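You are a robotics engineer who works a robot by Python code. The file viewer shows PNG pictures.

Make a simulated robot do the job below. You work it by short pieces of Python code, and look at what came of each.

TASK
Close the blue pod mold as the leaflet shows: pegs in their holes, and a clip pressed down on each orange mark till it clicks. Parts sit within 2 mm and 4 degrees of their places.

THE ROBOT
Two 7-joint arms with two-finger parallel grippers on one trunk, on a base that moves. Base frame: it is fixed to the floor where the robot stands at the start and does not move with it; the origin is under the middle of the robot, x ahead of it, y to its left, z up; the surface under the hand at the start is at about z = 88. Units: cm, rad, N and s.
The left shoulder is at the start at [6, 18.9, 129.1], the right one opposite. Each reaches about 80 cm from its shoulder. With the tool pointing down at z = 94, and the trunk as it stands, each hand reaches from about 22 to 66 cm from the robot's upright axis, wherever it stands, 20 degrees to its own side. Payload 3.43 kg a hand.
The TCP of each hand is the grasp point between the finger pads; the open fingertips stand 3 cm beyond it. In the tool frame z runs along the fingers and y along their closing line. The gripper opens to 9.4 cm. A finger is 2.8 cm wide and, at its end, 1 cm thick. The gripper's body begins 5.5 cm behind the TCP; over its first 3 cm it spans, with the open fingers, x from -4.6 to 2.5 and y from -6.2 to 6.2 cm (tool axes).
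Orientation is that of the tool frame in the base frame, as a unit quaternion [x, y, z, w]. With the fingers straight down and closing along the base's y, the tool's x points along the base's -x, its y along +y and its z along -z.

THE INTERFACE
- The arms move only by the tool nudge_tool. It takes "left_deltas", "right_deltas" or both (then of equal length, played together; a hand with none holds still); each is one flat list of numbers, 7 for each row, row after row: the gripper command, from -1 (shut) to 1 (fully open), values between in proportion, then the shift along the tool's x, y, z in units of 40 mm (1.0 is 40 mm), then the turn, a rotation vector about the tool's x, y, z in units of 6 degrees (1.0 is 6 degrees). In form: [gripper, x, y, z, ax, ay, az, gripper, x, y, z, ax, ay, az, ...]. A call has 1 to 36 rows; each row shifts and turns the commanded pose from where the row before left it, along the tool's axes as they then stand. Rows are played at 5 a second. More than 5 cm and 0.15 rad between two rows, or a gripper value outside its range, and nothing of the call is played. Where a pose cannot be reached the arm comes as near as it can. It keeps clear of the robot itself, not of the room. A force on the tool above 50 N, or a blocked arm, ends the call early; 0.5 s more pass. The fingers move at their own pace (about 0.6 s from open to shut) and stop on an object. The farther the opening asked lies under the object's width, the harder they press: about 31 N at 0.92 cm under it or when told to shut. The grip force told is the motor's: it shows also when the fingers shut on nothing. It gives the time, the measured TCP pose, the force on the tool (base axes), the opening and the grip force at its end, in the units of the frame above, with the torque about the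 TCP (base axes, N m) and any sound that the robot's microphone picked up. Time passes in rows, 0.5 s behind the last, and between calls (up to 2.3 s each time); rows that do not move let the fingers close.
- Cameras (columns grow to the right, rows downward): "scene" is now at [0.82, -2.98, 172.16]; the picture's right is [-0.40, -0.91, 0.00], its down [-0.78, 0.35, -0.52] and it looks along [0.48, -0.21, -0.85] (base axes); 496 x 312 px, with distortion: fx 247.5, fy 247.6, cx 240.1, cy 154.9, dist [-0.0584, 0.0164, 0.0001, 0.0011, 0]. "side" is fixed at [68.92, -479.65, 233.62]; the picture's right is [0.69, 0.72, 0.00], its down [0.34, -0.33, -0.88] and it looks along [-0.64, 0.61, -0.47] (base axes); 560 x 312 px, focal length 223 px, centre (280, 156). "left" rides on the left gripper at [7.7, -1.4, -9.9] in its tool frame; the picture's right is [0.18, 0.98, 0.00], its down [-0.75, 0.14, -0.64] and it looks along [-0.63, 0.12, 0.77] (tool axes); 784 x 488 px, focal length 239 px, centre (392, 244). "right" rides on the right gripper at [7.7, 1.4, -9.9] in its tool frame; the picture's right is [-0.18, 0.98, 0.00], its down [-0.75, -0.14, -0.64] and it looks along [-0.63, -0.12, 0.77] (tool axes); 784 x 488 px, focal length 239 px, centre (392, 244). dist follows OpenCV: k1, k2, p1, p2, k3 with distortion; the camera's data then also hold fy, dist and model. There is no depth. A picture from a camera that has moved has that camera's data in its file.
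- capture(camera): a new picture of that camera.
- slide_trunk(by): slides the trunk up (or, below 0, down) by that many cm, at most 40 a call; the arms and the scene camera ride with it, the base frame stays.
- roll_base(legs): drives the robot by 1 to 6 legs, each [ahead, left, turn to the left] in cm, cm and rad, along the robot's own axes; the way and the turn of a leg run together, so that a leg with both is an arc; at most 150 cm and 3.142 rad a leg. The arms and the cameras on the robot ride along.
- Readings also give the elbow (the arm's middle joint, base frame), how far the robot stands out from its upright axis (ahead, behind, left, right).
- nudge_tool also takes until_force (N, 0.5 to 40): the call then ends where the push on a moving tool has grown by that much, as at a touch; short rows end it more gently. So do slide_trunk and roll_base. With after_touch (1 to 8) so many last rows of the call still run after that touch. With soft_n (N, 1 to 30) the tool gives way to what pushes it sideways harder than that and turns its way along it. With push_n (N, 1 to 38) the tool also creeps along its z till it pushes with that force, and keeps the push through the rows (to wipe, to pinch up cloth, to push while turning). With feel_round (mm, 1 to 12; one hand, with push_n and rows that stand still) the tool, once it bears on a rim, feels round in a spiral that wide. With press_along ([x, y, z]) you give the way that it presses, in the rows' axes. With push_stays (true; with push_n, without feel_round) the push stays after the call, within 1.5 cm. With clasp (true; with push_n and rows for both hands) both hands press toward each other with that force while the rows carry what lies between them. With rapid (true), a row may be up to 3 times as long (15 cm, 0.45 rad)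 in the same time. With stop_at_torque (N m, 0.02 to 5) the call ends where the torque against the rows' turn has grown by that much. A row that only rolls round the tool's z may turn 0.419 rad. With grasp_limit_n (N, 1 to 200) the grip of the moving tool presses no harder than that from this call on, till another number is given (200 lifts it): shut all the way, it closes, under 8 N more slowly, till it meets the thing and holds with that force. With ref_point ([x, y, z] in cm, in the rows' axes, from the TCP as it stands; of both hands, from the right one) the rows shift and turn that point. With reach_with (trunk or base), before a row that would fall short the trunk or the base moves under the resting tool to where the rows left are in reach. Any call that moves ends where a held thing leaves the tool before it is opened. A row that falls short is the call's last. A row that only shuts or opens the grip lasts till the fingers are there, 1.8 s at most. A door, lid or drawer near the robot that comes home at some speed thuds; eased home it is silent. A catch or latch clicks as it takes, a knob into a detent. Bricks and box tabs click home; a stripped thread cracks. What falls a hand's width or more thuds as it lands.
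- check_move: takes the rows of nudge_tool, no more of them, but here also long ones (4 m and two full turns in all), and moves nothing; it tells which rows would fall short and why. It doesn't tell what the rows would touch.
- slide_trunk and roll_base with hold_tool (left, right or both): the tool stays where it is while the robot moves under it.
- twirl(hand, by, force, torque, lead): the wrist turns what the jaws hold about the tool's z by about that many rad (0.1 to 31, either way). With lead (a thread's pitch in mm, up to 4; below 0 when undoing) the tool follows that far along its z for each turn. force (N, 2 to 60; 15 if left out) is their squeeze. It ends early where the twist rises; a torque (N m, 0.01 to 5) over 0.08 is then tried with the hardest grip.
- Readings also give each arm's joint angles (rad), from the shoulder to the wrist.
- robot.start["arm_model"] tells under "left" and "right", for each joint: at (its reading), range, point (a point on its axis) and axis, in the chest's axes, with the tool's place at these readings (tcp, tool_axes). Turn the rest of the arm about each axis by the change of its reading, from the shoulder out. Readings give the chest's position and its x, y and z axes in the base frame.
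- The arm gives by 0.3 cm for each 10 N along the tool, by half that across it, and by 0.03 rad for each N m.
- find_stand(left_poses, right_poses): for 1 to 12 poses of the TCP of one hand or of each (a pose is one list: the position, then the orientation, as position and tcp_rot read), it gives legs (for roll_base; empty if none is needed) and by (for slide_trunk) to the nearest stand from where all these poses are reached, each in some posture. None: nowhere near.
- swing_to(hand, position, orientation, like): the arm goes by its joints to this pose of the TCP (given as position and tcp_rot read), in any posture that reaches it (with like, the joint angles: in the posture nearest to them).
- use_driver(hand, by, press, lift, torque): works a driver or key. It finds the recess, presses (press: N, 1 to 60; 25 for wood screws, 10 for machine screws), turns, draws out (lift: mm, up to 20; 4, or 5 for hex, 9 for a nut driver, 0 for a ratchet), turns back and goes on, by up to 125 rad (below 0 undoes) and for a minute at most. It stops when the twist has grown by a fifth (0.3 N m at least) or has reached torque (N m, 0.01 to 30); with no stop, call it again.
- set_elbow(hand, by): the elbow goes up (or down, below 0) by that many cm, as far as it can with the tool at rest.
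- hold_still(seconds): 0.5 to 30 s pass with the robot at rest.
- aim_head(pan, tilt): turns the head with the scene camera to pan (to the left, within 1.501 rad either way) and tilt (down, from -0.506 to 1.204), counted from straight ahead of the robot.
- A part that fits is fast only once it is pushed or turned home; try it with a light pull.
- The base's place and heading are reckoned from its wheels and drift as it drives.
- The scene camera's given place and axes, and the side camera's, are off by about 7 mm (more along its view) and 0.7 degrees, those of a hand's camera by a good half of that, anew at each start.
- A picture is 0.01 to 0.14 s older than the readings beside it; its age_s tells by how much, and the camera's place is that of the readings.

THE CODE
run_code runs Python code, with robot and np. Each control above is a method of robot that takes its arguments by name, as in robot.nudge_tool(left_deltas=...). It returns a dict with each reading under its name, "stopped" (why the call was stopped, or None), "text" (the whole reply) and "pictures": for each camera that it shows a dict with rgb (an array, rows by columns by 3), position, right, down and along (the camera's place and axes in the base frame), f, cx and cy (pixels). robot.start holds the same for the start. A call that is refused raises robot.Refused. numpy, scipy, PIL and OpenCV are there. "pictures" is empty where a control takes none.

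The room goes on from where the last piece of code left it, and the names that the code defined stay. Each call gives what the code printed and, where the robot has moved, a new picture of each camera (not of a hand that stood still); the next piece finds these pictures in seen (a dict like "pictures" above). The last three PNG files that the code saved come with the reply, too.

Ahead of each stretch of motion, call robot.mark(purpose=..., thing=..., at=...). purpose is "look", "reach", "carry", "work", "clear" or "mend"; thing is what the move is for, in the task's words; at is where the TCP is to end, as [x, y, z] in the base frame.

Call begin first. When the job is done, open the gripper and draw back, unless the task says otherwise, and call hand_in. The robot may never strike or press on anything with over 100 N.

Request:
begin()

```text
The code runs in /workdir/runs/start0.
clock: 0.0
left_position: [42.74, 11.49, 119.38]
left_tcp_rot: [0.0, 1.0, 0.0, 0.0]
left_wrist_force: [-0.3, 0.8, -0.2]
left_wrist_torque: [0.04, -0.01, -0.02]
left_opening: 9.41
left_gripper_force: 0.1
left_joint angles: [-0.199, 0.279, 0.265, 1.789, 0.0, 0.808, 0.199]
left_elbow: [21.09, 16.11, 156.12]
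right_position: [34.81, -22.43, 126.27]
right_tcp_rot: [0.0, 1.0, 0.0, 0.0]
right_wrist_force: [0.4, -0.3, -0.3]
right_wrist_torque: [-0.01, 0.0, 0.03]
right_opening: 9.42
right_gripper_force: 0.0
right_joint angles: [0.122, -0.075, 0.248, 2.026, 0.0, 0.942, -0.124]
right_elbow: [10.85, -19.59, 159.73]
trunk travel left (down, up): [-86.3, 12.7]
robot x, y, heading: [-0.18, -0.02, -0.001]
stands out: [47.7, 23.0, 26.6, 28.6]
chest position: [0.22, -0.05, 128.92]
chest axes: [[1.0, 0.0, -0.0011], [0.0, 1.0, 0.0003], [0.0011, -0.0003, 1.0]]
head pan, tilt: [-0.417, 1.023]
at 0 s; pictures: scene, right, left, side
```

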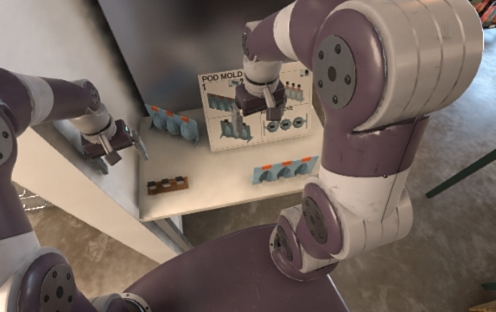

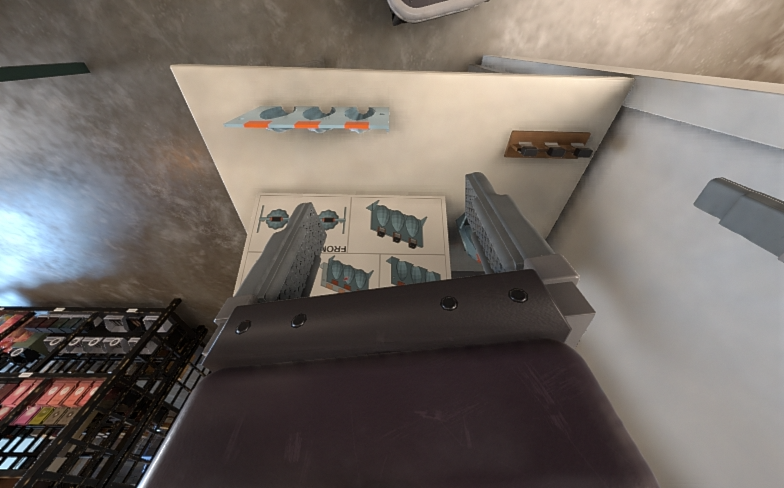

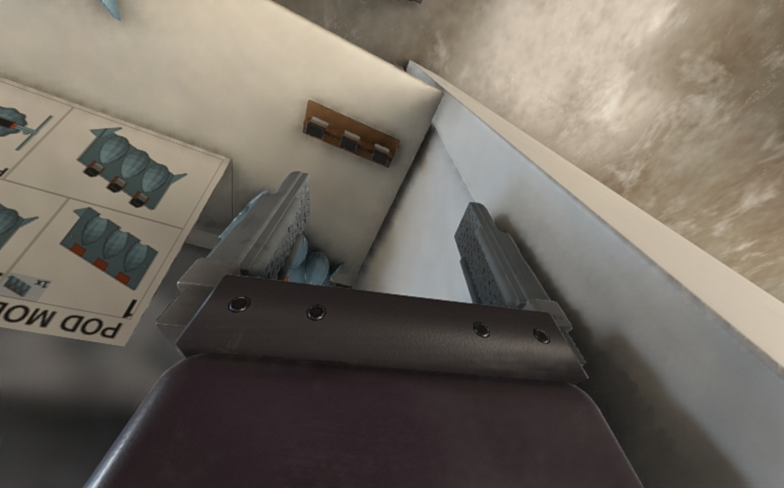

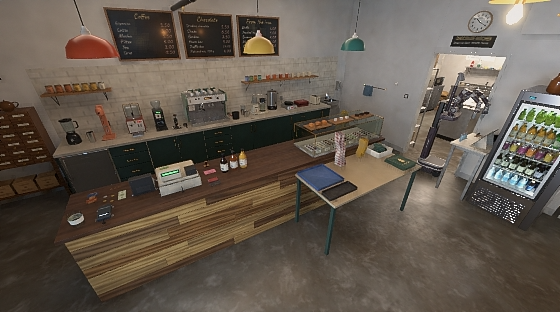

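```python
from PIL import Image
import cv2, json
S=robot.start
print(S.keys())
P=S['pictures']
for k,v in P.items():
    print(k,{a:(b if a!='rgb' else b.shape) for a,b in v.items()})
def crop(p,box,s,name,rot=0):
    im=Image.fromarray(p['rgb'] if isinstance(p,dict) else p).crop(box)
    im=im.resize((int(im.width*s),int(im.height*s)),Image.LANCZOS)
    if rot: im=im.rotate(rot,expand=True)
    im.save(name)
crop(P['scene'],(120,50,340,230),5,'a.png')
crop(P['right'],(210,90,470,310),4.5,'b.png',180)
crop(P['left'],(0,70,260,350),4,'c.png',180)
print(json.dumps(S['arm_model']))
```

```text
dict_keys(['stopped', 'text', 'clock', 'left_position', 'left_tcp_rot', 'left_wrist_force', 'left_wrist_torque', 'left_opening', 'left_gripper_force', 'left_joint angles', 'left_elbow', 'right_position', 'right_tcp_rot', 'right_wrist_force', 'right_wrist_torque', 'right_opening', 'right_gripper_force', 'right_joint angles', 'right_elbow', 'trunk travel left (down, up)', 'robot x, y, heading', 'stands out', 'chest position', 'chest axes', 'head pan, tilt', 'pictures', 'arm_model'])
scene {'position': array([  0.82,  -2.98, 172.16]), 'right': array([-4.044e-01, -9.146e-01,  2.000e-04]), 'down': array([-0.7814,  0.3454, -0.5197]), 'along': array([ 0.4752, -0.2103, -0.8544]), 'f': 247.5, 'cx': 240.1, 'cy': 154.9, 'fy': 247.6, 'dist': array([-0.0584,  0.0164,  0.0001,  0.0011,  0.    ]), 'model': 'radial', 'age_s': 0.031, 'rgb': (312, 496, 3)}
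right {'position': array([ 27.15, -21.07, 136.15]), 'right': array([1.848e-01, 9.828e-01, 4.000e-04]), 'down': array([ 0.7548, -0.1423,  0.6403]), 'along': array([ 0.6293, -0.118 , -0.7682]), 'f': 238.6, 'cx': 392.0, 'cy': 244.0, 'age_s': 0.044, 'rgb': (488, 784, 3)}
left {'position': array([ 35.13,   9.93, 129.36]), 'right': array([-0.1828,  0.9832,  0.0011]), 'down': array([0.7549, 0.1396, 0.6409]), 'along': array([ 0.63  ,  0.1179, -0.7677]), 'f': 238.6, 'cx': 392.0, 'cy': 244.0, 'age_s': 0.038, 'rgb': (488, 784, 3)}
side {'position': array([  68.92, -479.65,  233.62]), 'right': array([0.6919, 0.722 , 0.    ]), 'down': array([ 0.3414, -0.3271, -0.8812]), 'along': array([-0.6363,  0.6097, -0.4728]), 'f': 223.0, 'cx': 280.0, 'cy': 156.0, 'age_s': 0.107, 'rgb': (312, 560, 3)}
{"left": {"at": [-0.19862, 0.27855, 0.26581, 1.78931, -0.00017, 0.80791, 0.19862], "range": [[-2.25147, 2.25147], [-0.31416, 2.70526], [-0.45379, 1.65806], [0.03491, 2.56563], [-2.86234, 2.86234], [-2.00713, 0.95993], [-3.00197, 3.00197]], "point": [[5.87, 18.92, -9.96], [5.86, 18.92, 0.04], [10.12, 18.06, 15.31], [21.07, 15.86, 27.11], [29.56, 14.15, 23.65], [42.61, 11.53, 10.96], [42.62, 11.52, 3.96]], "axis": [[-0.0011, 0.0003, 1.0], [0.1972, 0.9804, -0.0001], [0.1972, 0.9804, -0.0001], [0.1972, 0.9804, -0.0001], [-0.7095, 0.1428, 0.69], [0.1973, 0.9803, 0.0], [-0.0012, 0.0002, 1.0]], "slides": [false, false, false, false, false, false, false], "tcp": [42.63, 11.52, -9.54], "tool_axes": [[-1.0, 0.0, -0.0012], [0.0, 1.0, -0.0002], [0.0012, -0.0002, -1.0]]}, "right": {"at": [0.12235, -0.07487, 0.24731, 2.02685, 0.0007, 0.94213, -0.12322], "range": [[-2.25147, 2.25147], [-0.31416, 2.70526], [-0.45379, 1.65806], [0.03491, 2.56563], [-2.86234, 2.86234], [-2.00713, 0.95993], [-3.00197, 3.00197]], "point":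 [[5.87, -18.85, -9.95], [5.86, -18.85, 0.05], [4.66, -18.7, 15.88], [10.74, -19.44, 30.94], [19.71, -20.55, 28.66], [34.49, -22.37, 17.87], [34.5, -22.36, 10.87]], "axis": [[0.0011, -0.0003, -1.0], [0.122, 0.9925, -0.0001], [0.122, 0.9925, -0.0001], [0.122, 0.9925, -0.0001], [0.8035, -0.0989, -0.587], [0.1225, 0.9925, 0.0004], [0.0013, 0.0003, -1.0]], "slides": [false, false, false, false, false, false, false], "tcp": [34.52, -22.36, -2.63], "tool_axes": [[-1.0, -0.0004, -0.0013], [-0.0004, 1.0, 0.0003], [0.0013, 0.0003, -1.0]]}}
at 0 s; pictures: a.png, b.png, c.png
```

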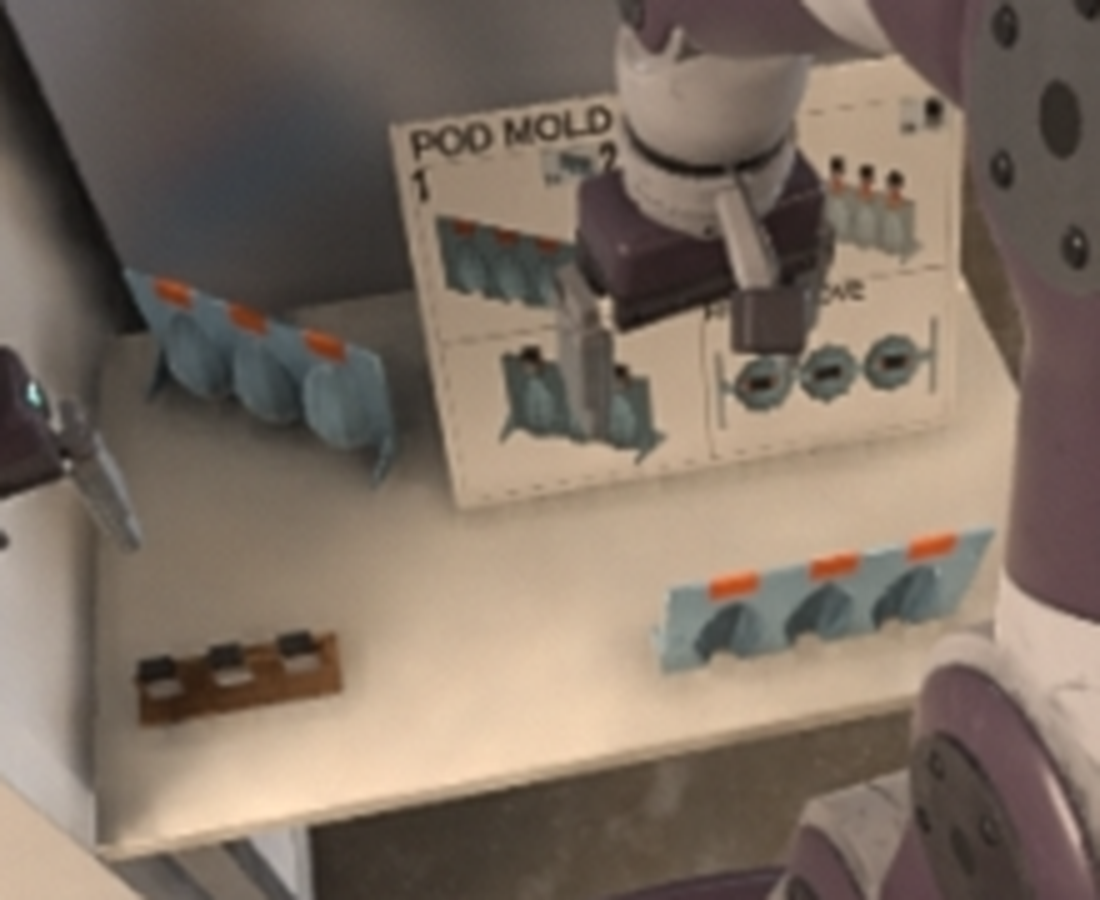

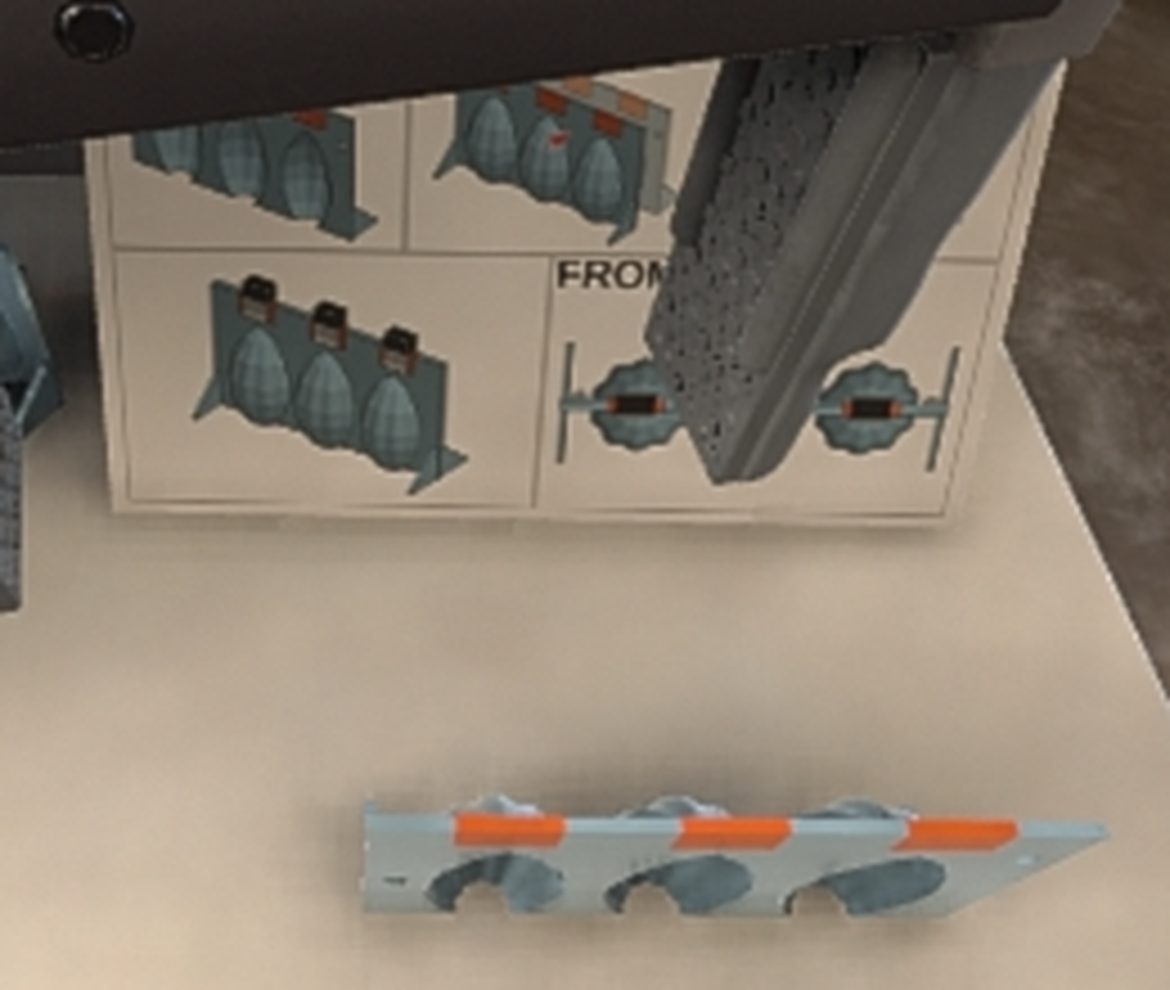

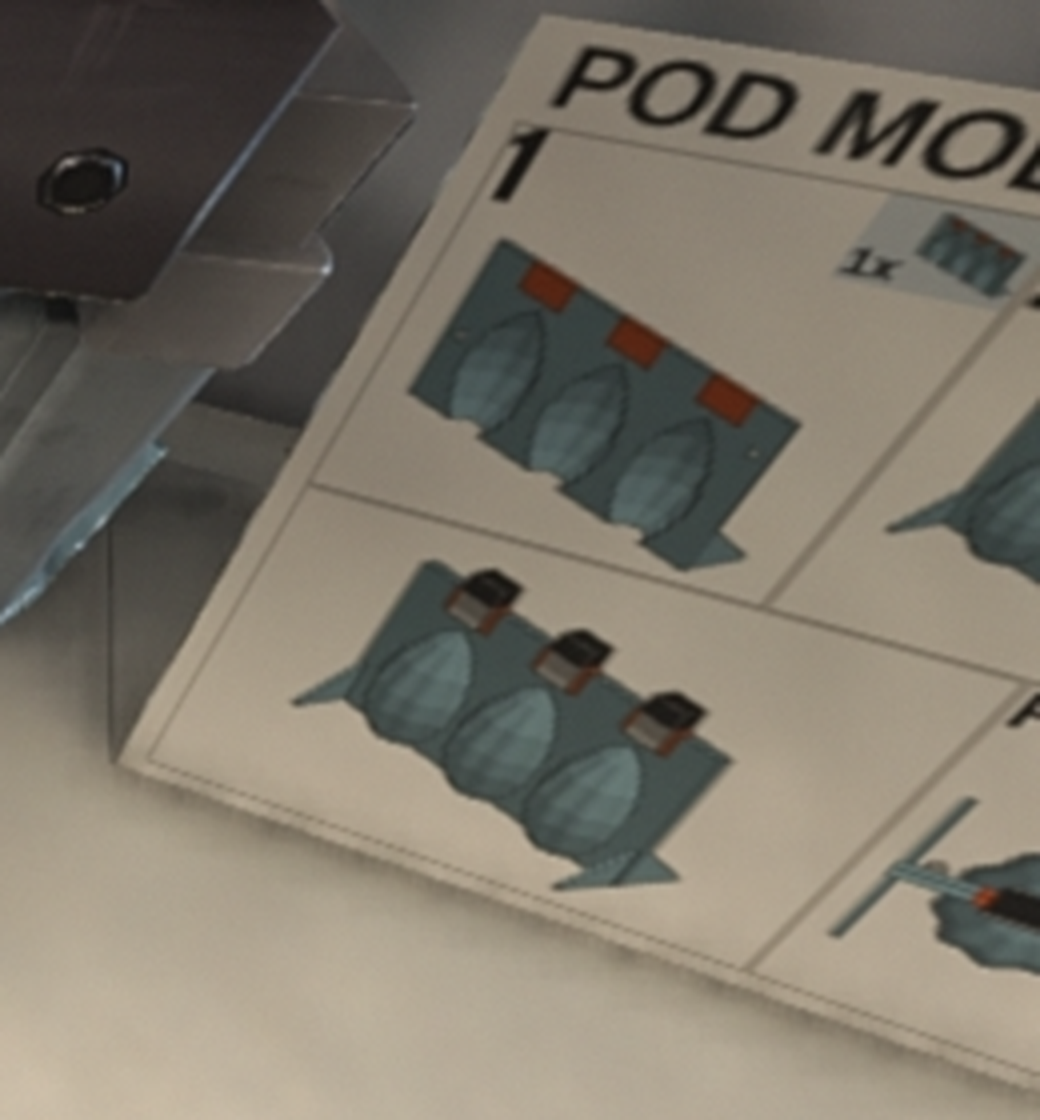

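```python
from scipy.spatial.transform import Rotation as Rot
from scipy.optimize import least_squares
np.set_printoptions(precision=3,suppress=True,linewidth=150)
def ray(p,u,v):
    if 'dist' in p and p['dist'] is not None:
        K=np.array([[p['f'],0,p['cx']],[0,p.get('fy',p['f']),p['cy']],[0,0,1.]])
        x,y=cv2.undistortPoints(np.array([[[u,v]]],float),K,np.array(p['dist'],float))[0,0]
    else:
        x=(u-p['cx'])/p['f']; y=(v-p['cy'])/p['f']
    d=x*np.array(p['right'])+y*np.array(p['down'])+np.array(p['along'])
    return np.array(p['position'],float),d/np.linalg.norm(d)
def onz(p,u,v,z):
    o,d=ray(p,u,v); return o+d*(z-o[2])/d[2]
def proj(p,X):
    X=np.atleast_2d(np.array(X,float))-np.array(p['position'])
    x=X@np.array(p['right']);y=X@np.array(p['down']);z=X@np.array(p['along'])
    x=x/z;y=y/z
    if 'dist' in p and p['dist'] is not None:
        k1,k2,p1,p2,k3=p['dist']; r2=x*x+y*y
        s=1+k1*r2+k2*r2*r2+k3*r2**3
        x,y=x*s+2*p1*x*y+p2*(r2+2*x*x), y*s+p1*(r2+2*y*y)+2*p2*x*y
    return np.stack([p['cx']+p['f']*x,p['cy']+p.get('fy',p['f'])*y],1)
def tri(*obs):
    A=np.zeros((3,3));b=np.zeros(3);R=[]
    for p,u,v in obs:
        o,d=ray(p,u,v);M=np.eye(3)-np.outer(d,d);A+=M;b+=M@o;R.append((o,M))
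    X=np.linalg.solve(A,b)
    return X,[round(float(np.linalg.norm(M@(X-o))),2) for o,M in R]
from PIL import ImageDraw
def zoom(p,box,s,name,grid=10,pts=None,lines=None,gam=1.0):
    rgb=p['rgb'] if isinstance(p,dict) else p
    if gam!=1: rgb=(255*(rgb/255.)**gam)
    im=Image.fromarray(np.clip(rgb,0,255).astype(np.uint8)).crop(box)
    im=im.resize((int(im.width*s),int(im.height*s)),Image.BICUBIC)
    d=ImageDraw.Draw(im)
    T=lambda u,v:((u+.5-box[0])*s,(v+.5-box[1])*s)
    if grid:
        for u in range(-(-box[0]//grid)*grid,box[2],grid):
            x=T(u,0)[0]; d.line([(x,0),(x,8)],fill=(255,255,0)); d.text((x+2,8),str(u),fill=(255,255,0))
            for v in range(-(-box[1]//grid)*grid,box[3],grid):
                y=T(0,v)[1]; d.point([(x,y),(x+1,y),(x,y+1),(x-1,y),(x,y-1)],fill=(255,255,0))
        for v in range(-(-box[1]//grid)*grid,box[3],grid):
            y=T(0,v)[1]; d.line([(0,y),(8,y)],fill=(255,255,0)); d.text((10,y-5),str(v),fill=(255,255,0))
    if pts is not None:
        for u,v in pts:
            x,y=T(u,v); d.ellipse([x-3,y-3,x+3,y+3],outline=(0,255,0))
    if lines is not None:
        for L in lines:
            d.line([T(u,v) for u,v in L],fill=(0,255,0))
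    im.save(name)
zoom(P['right'],(210,90,410,150),7,'a.png')
zoom(P['scene'],(135,90,215,205),9,'b.png')
zoom(P['scene'],(240,140,330,200),12,'c.png')
```

```text
at 0 s; pictures: a.png, b.png, c.png
```

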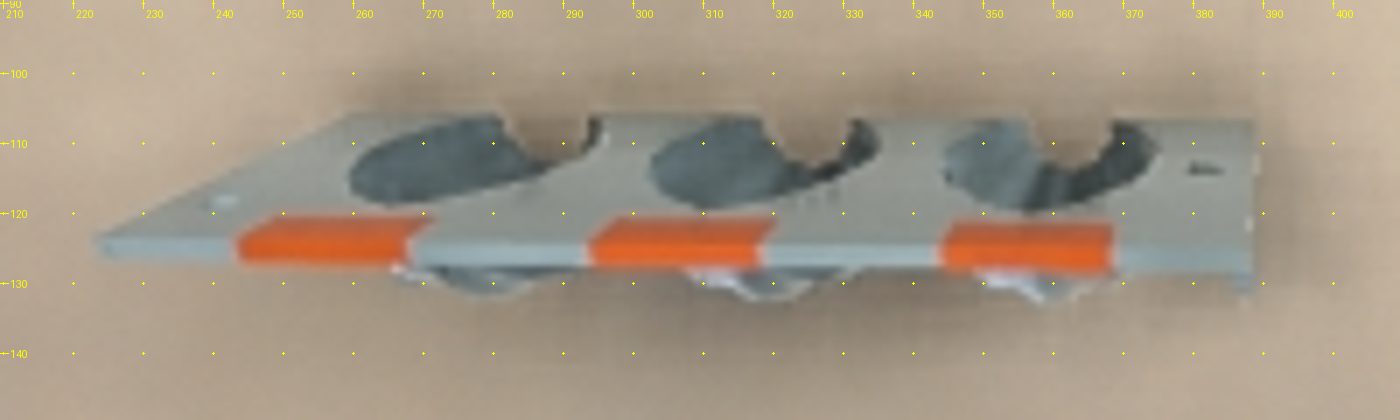

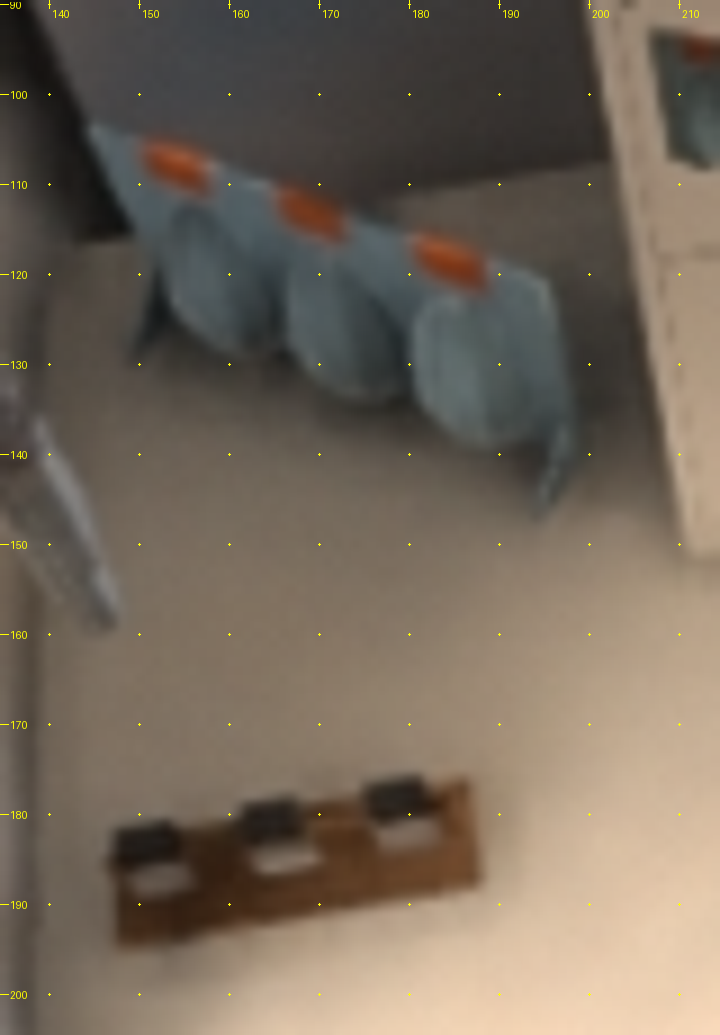

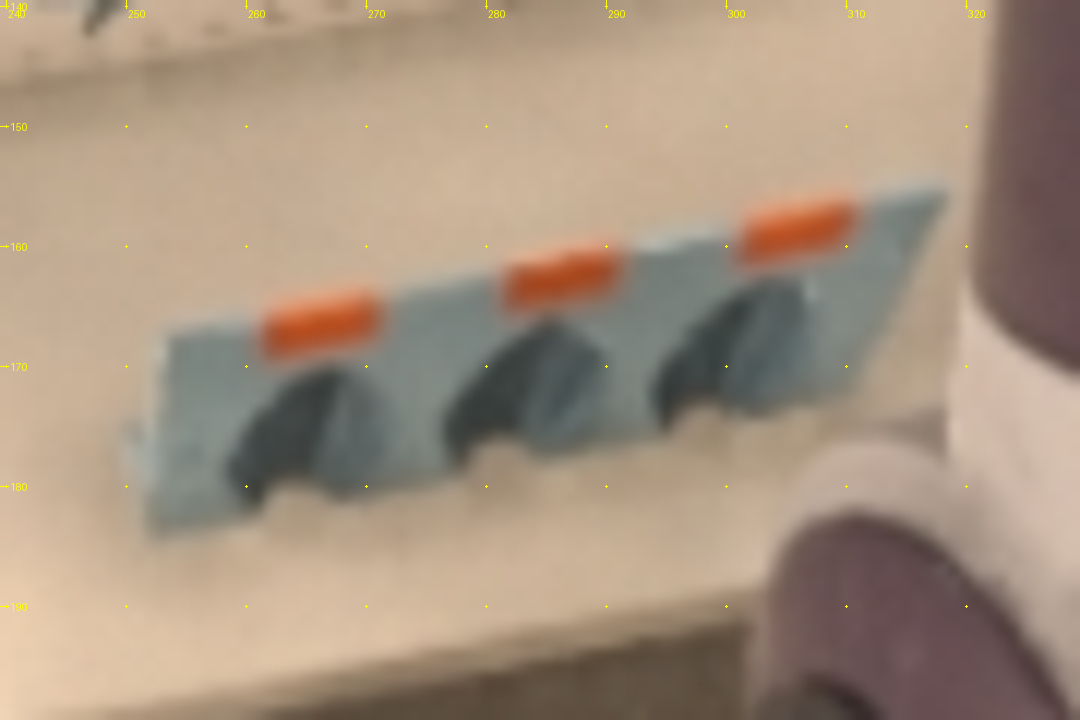

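```python
sc,rc,lc=P['scene'],P['right'],P['left']
for n,a,b in [('A top R',(222.5,123.5),(318.5,155.6)),('A top L',(389,125),(253,167.3)),('A bot R',(259,105.7),(310,172)),('A bot L',(389,106.5),(251.5,184.3)),
   ('m1',(255.5,125),(306,157.3)),('m2',(306,125.5),(286.5,161.3)),('m3',(356,126),(266.3,165))]:
    print(n,tri((rc,*a),(sc,*b)))
print('table corners')
print(tri((rc,635,77),(sc,140,221.5),(lc,441,92)))
print(onz(rc,170,65,88),onz(rc,635,77,88),onz(sc,140,221.5,88),onz(sc,141,117,88),onz(sc,201,108,88),onz(sc,312,105,88))
print('B',[onz(sc,*q,88) for q in [(149.3,130),(194.3,147.3),(197.5,138)]])
print('B top',[onz(sc,*q,98) for q in [(144.5,103.2),(195.5,120.5)]])
print('rack',[onz(sc,*q,88.5) for q in [(147.3,195),(188,188),(186.5,176)]])
print('leaflet',[onz(sc,*q,88) for q in [(211.5,152),(310,135)]],tri((sc,198,74.5),(lc,125,346)),tri((sc,211.5,152),(lc,230.5,159.5),(rc,445,196)))
zoom(rc,(495,120,605,170),11,'a.png')
zoom(lc,(290,90,410,180),10,'b.png')
zoom(lc,(250,200,390,310),9,'c.png',gam=.7)
```

```text
A top R (array([ 31.22 , -47.315,  97.028]), [0.36, 0.36])
A top L (array([ 35.908, -23.227,  97.857]), [0.09, 0.09])
A bot R (array([ 31.186, -47.399,  84.073]), [0.29, 0.29])
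A bot L (array([ 35.964, -23.342,  83.731]), [0.06, 0.06])
m1 (array([ 32.429, -42.828,  96.801]), [0.25, 0.25])
m2 (array([ 34.123, -35.858,  95.897]), [0.09, 0.09])
m3 (array([ 35.473, -28.279,  96.449]), [0.05, 0.05])
table corners
(array([38.827, 19.22 , 85.616]), [0.5, 0.85, 0.83])
[ 22.952 -56.757  88.   ] [38.602 17.837 88.   ] [36.979 18.929 88.   ] [83.463  8.634 88.   ] [ 77.446 -17.556  88.   ] [ 58.753 -64.527  88.   ]
B [array([74.754,  6.825, 88.   ]), array([58.464, -8.122, 88.   ]), array([ 62.326, -10.801,  88.   ])]
B top [array([80.341,  4.43 , 98.   ]), array([ 63.155, -11.802,  98.   ])]
rack [array([45.399, 14.195, 88.5  ]), array([42.082, -0.316, 88.5  ]), array([47.01 , -1.297, 88.5  ])]
leaflet [array([ 53.514, -13.748,  88.   ]), array([ 44.704, -54.522,  88.   ])] (array([ 68.264, -16.805, 114.89 ]), [0.33, 0.33]) (array([ 54.387, -14.12 ,  88.438]), [1.04, 0.72, 0.32])
at 0 s; pictures: a.png, b.png, c.png
```

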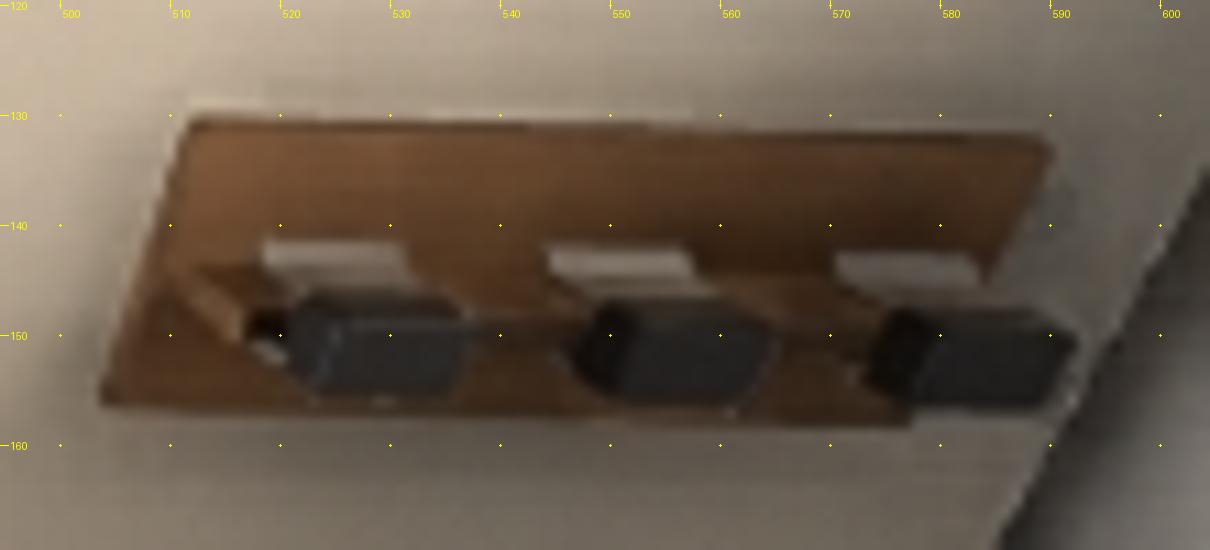

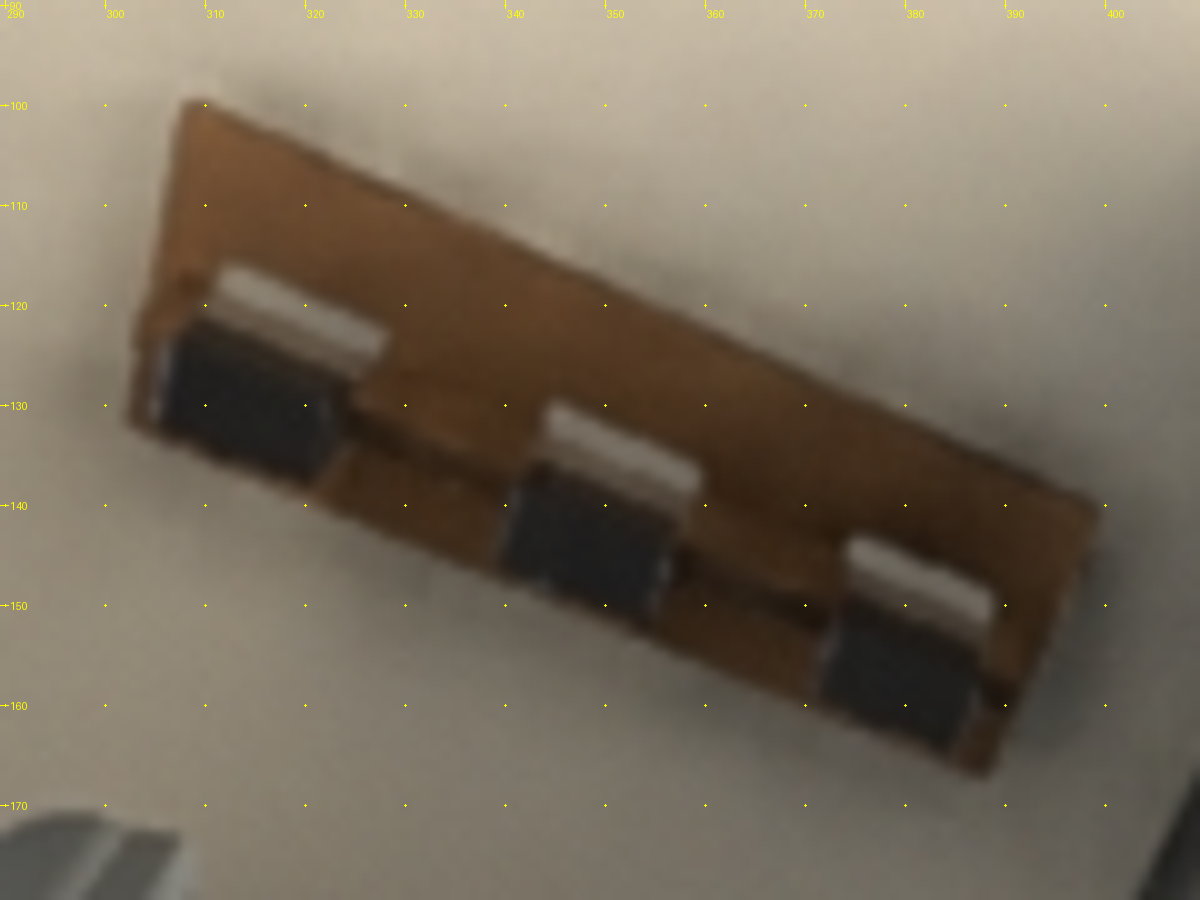

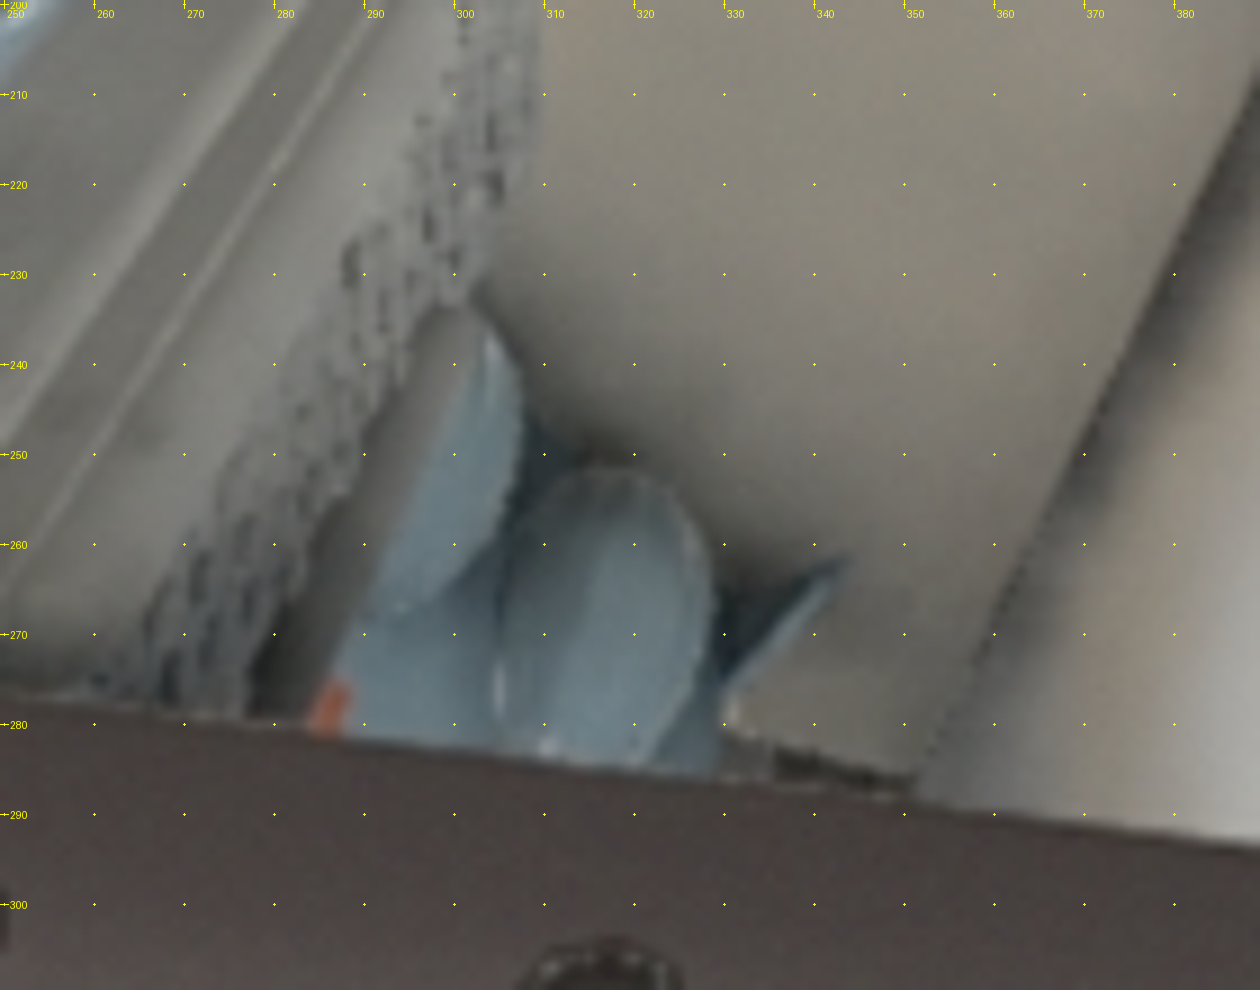

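```python
def cap(cam,n=1):
    acc=None
    for i in range(n):
        r=robot.capture(camera=cam); p=r['pictures'][cam]
        acc=p['rgb'].astype(float) if acc is None else acc+p['rgb']
    p=dict(p); p['rgb']=(acc/n+.5).astype(np.uint8); p['rgbf']=acc/n; p['r']={k:v for k,v in r.items() if k!='pictures'}
    return p
zoom(P['side'],(400,50,560,220),7,'a.png',grid=20)
zoom(lc,(380,40,500,150),9,'b.png')
zoom(rc,(370,0,784,270),3.2,'c.png',grid=20)
for n,a,b in [('rack nr',(511.7,130.3),(308,99.5)),('rack nl',(590.3,132.5),(399.3,140.2)),('rack fr',(503.5,156),(302.2,132)),('rack fl',(577,158.3),(388.5,167.3)),
  ('c1',(530,152),(313.5,131)),('c2',(557.3,152.5),(347.5,145)),('c3',(584.5,153),(379,158.3)),('corner',(635,77),(441,92)),('leaf',(445,196),(230.5,159.5))]:
    print(n,tri((rc,*a),(lc,*b)))
```

```text
rack nr (array([43.503, -1.223, 88.036]), [0.1, 0.1])
rack nl (array([46.662, 13.392, 88.099]), [0.14, 0.14])
rack fr (array([48.222, -2.264, 88.182]), [0.17, 0.17])
rack fl (array([51.49 , 12.435, 88.077]), [0.16, 0.16])
c1 (array([46.413,  0.633, 92.562]), [0.13, 0.13])
c2 (array([47.49 ,  5.556, 92.458]), [0.16, 0.16])
c3 (array([48.585, 10.485, 92.379]), [0.2, 0.2])
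corner (array([38.909, 18.189, 87.518]), [0.2, 0.2])
leaf (array([ 54.703, -14.28 ,  88.869]), [0.19, 0.19])
at 0 s; pictures: a.png, b.png, c.png
```

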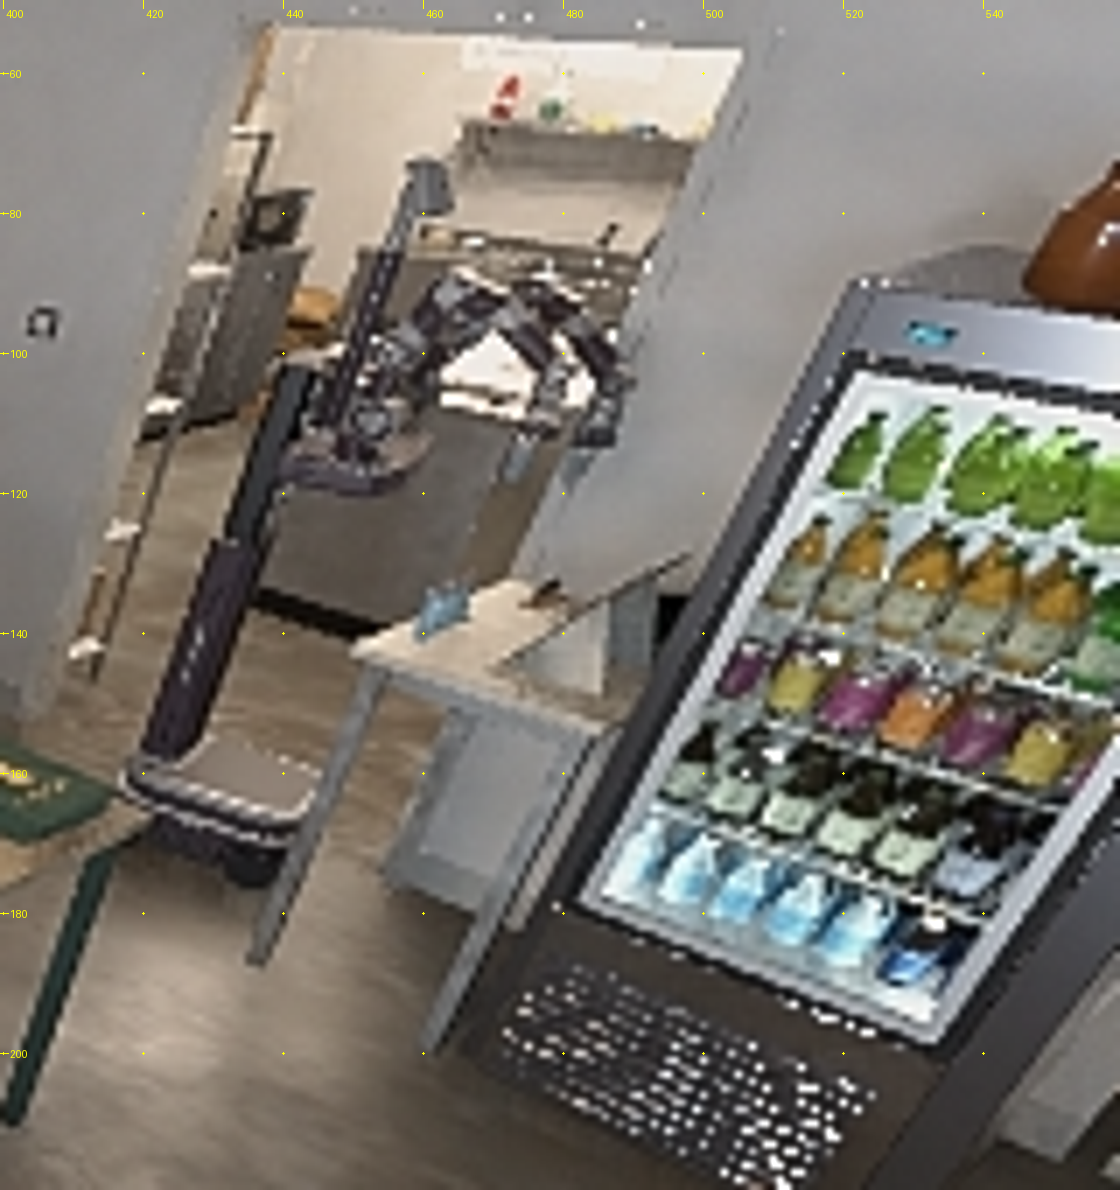

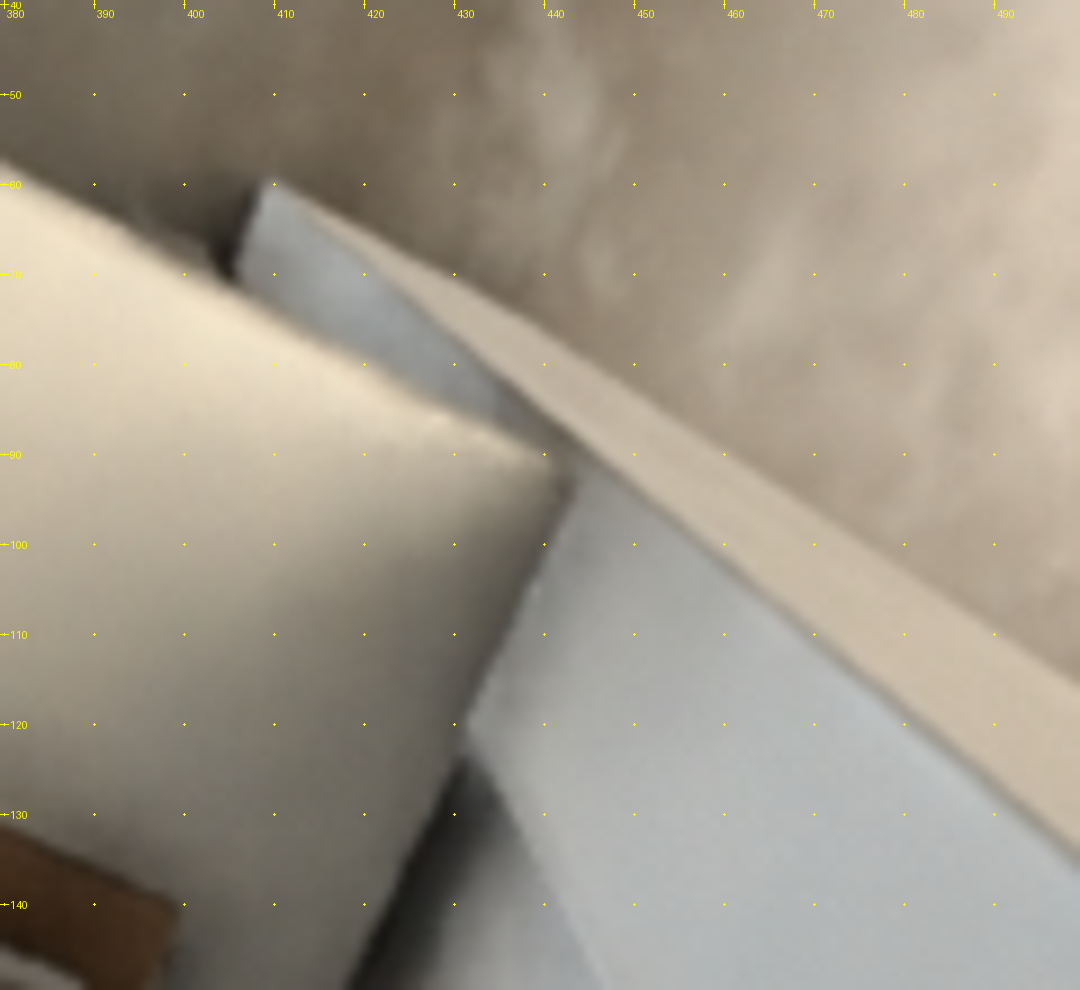

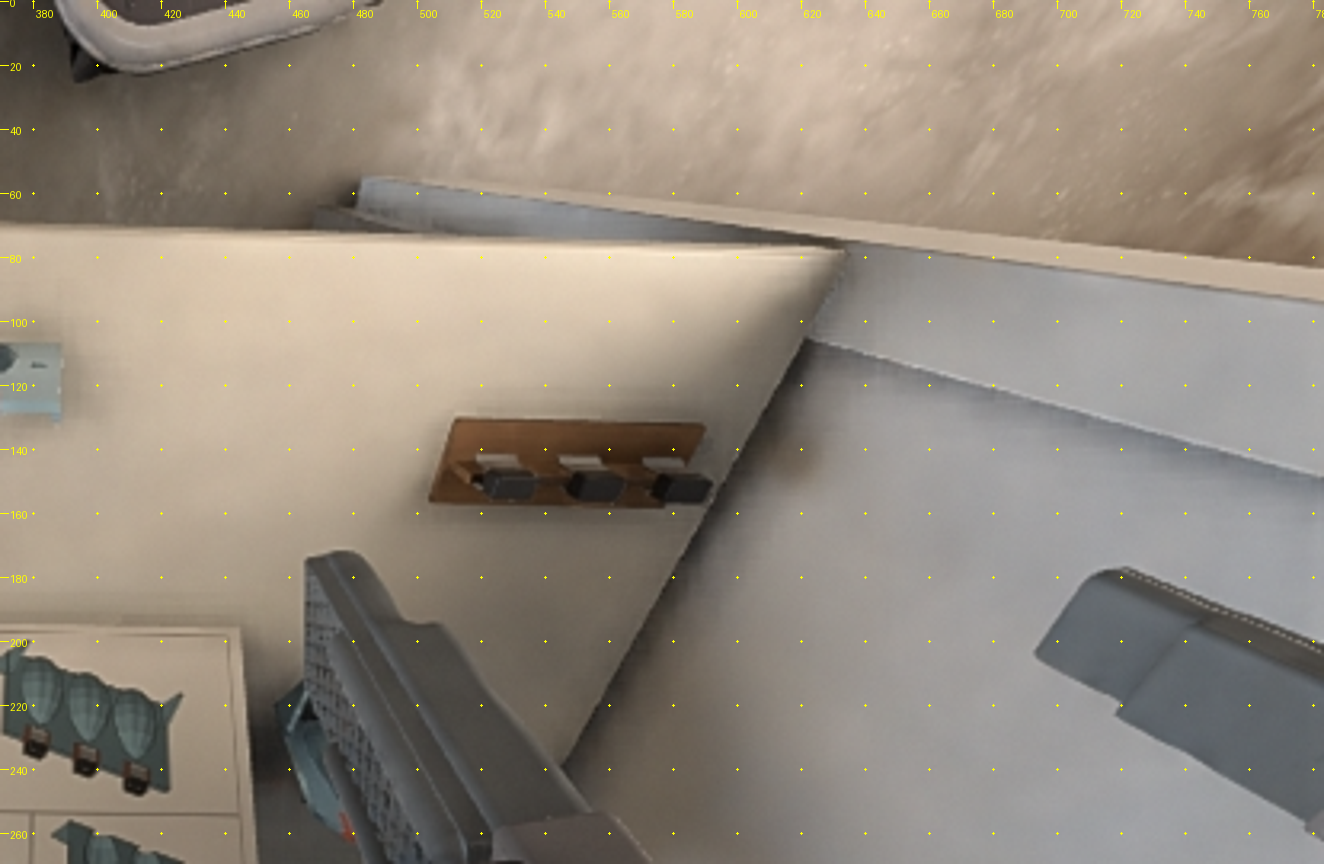

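```python
def vline(*obs):
    A=[];b=[]
    for p,u,v in obs:
        o,d=ray(p,u,v); n=np.array([-d[1],d[0]]); n/=np.linalg.norm(n); A.append(n); b.append(n@o[:2])
    return np.linalg.lstsq(np.array(A),np.array(b),rcond=None)[0]
print('frame near',vline((rc,780,93),(lc,499,134.5)),'frame far',vline((rc,780,147.5),(lc,446,149)))
ZT=87.6
print('table left edge',onz(rc,621,106,ZT),onz(rc,546,239,ZT),onz(lc,351,287,ZT))
print('table near edge',onz(rc,170,65.5,ZT),onz(rc,400,70.5,ZT),onz(rc,633,77.5,ZT))
a0,a1=onz(rc,259,105.7,ZT),onz(rc,389,106.5,ZT); print('A bottom',a0,a1,np.linalg.norm(a0-a1))
for z in (98,99,99.5,100):
    t0,t1=onz(rc,222.5,123.2,z),onz(rc,389,124.7,z); print(z,t0,t1,np.linalg.norm(t0-t1),[onz(rc,*q,z) for q in [(255.5,125),(306,125.5),(356,126)]])
print('B feet',onz(lc,344,261,ZT),onz(sc,149.3,130,ZT),onz(sc,194.3,147.3,ZT),onz(sc,197.5,138,ZT))
print('scene check',onz(sc,147.3,194.3,88.1),onz(sc,188,187.5,88.1),onz(sc,186.5,176,88.1))
print('B top',[onz(sc,*q,99.3) for q in [(144.5,103.2),(195.5,120.5),(154,106.3),(169,111.3),(184.3,116.5)]])
print('base corner',onz(rc,405,20,25),onz(rc,480,2,25))
zoom(cap('right',6),(435,195,515,285),11,'a.png',gam=.8)
zoom(cap('scene',10),(130,85,220,160),12,'b.png',gam=.8)
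```

```text
frame near [38.356 17.847] frame far [42.835 17.548]
table left edge [42.938 17.644 87.6  ] [72.68  11.198 87.6  ] [86.176  8.273 87.6  ]
table near edge [ 22.974 -57.104  87.6  ] [ 30.559 -20.345  87.6  ] [38.712 17.862 87.6  ]
A bottom [ 30.933 -45.923  87.6  ] [ 35.347 -23.134  87.6  ] 23.212419598554057
98 [ 31.196 -47.051  98.   ] [ 35.898 -23.145  98.   ] 24.363953279263878 [array([ 32.31 , -42.438,  98.   ]), array([ 33.746, -35.172,  98.   ]), array([ 35.172, -27.959,  98.   ])]
99 [ 31.09 -46.37  99.  ] [ 35.669 -23.091  99.   ] 23.72531754455185 [array([ 32.175, -41.878,  99.   ]), array([ 33.573, -34.802,  99.   ]), array([ 34.962, -27.778,  99.   ])]
99.5 [ 31.037 -46.03   99.5  ] [ 35.554 -23.064  99.5  ] 23.40599967719584 [array([ 32.107, -41.598,  99.5  ]), array([ 33.487, -34.618,  99.5  ]), array([ 34.857, -27.688,  99.5  ])]
100 [ 30.984 -45.689 100.   ] [ 35.44  -23.037 100.   ] 23.086681809839824 [array([ 32.039, -41.318, 100.   ]), array([ 33.4  , -34.433, 100.   ]), array([ 34.751, -27.598, 100.   ])]
B feet [76.792  5.886 87.6  ] [75.105  6.872 87.6  ] [58.738 -8.147 87.6  ] [ 62.618 -10.838  87.6  ]
scene check [45.883 14.214 88.1  ] [42.471 -0.365 88.1  ] [47.231 -1.289 88.1  ]
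B top [array([78.947,  4.3  , 99.3  ]), array([ 62.062, -11.647,  99.3  ]), array([75.701,  1.164, 99.3  ]), array([70.678, -3.631, 99.3  ]), array([65.691, -8.335, 99.3  ])]
base corner [ 21.529 -15.458  25.   ] [21.81   9.418 25.   ]
at 0 s; pictures: a.png, b.png
```

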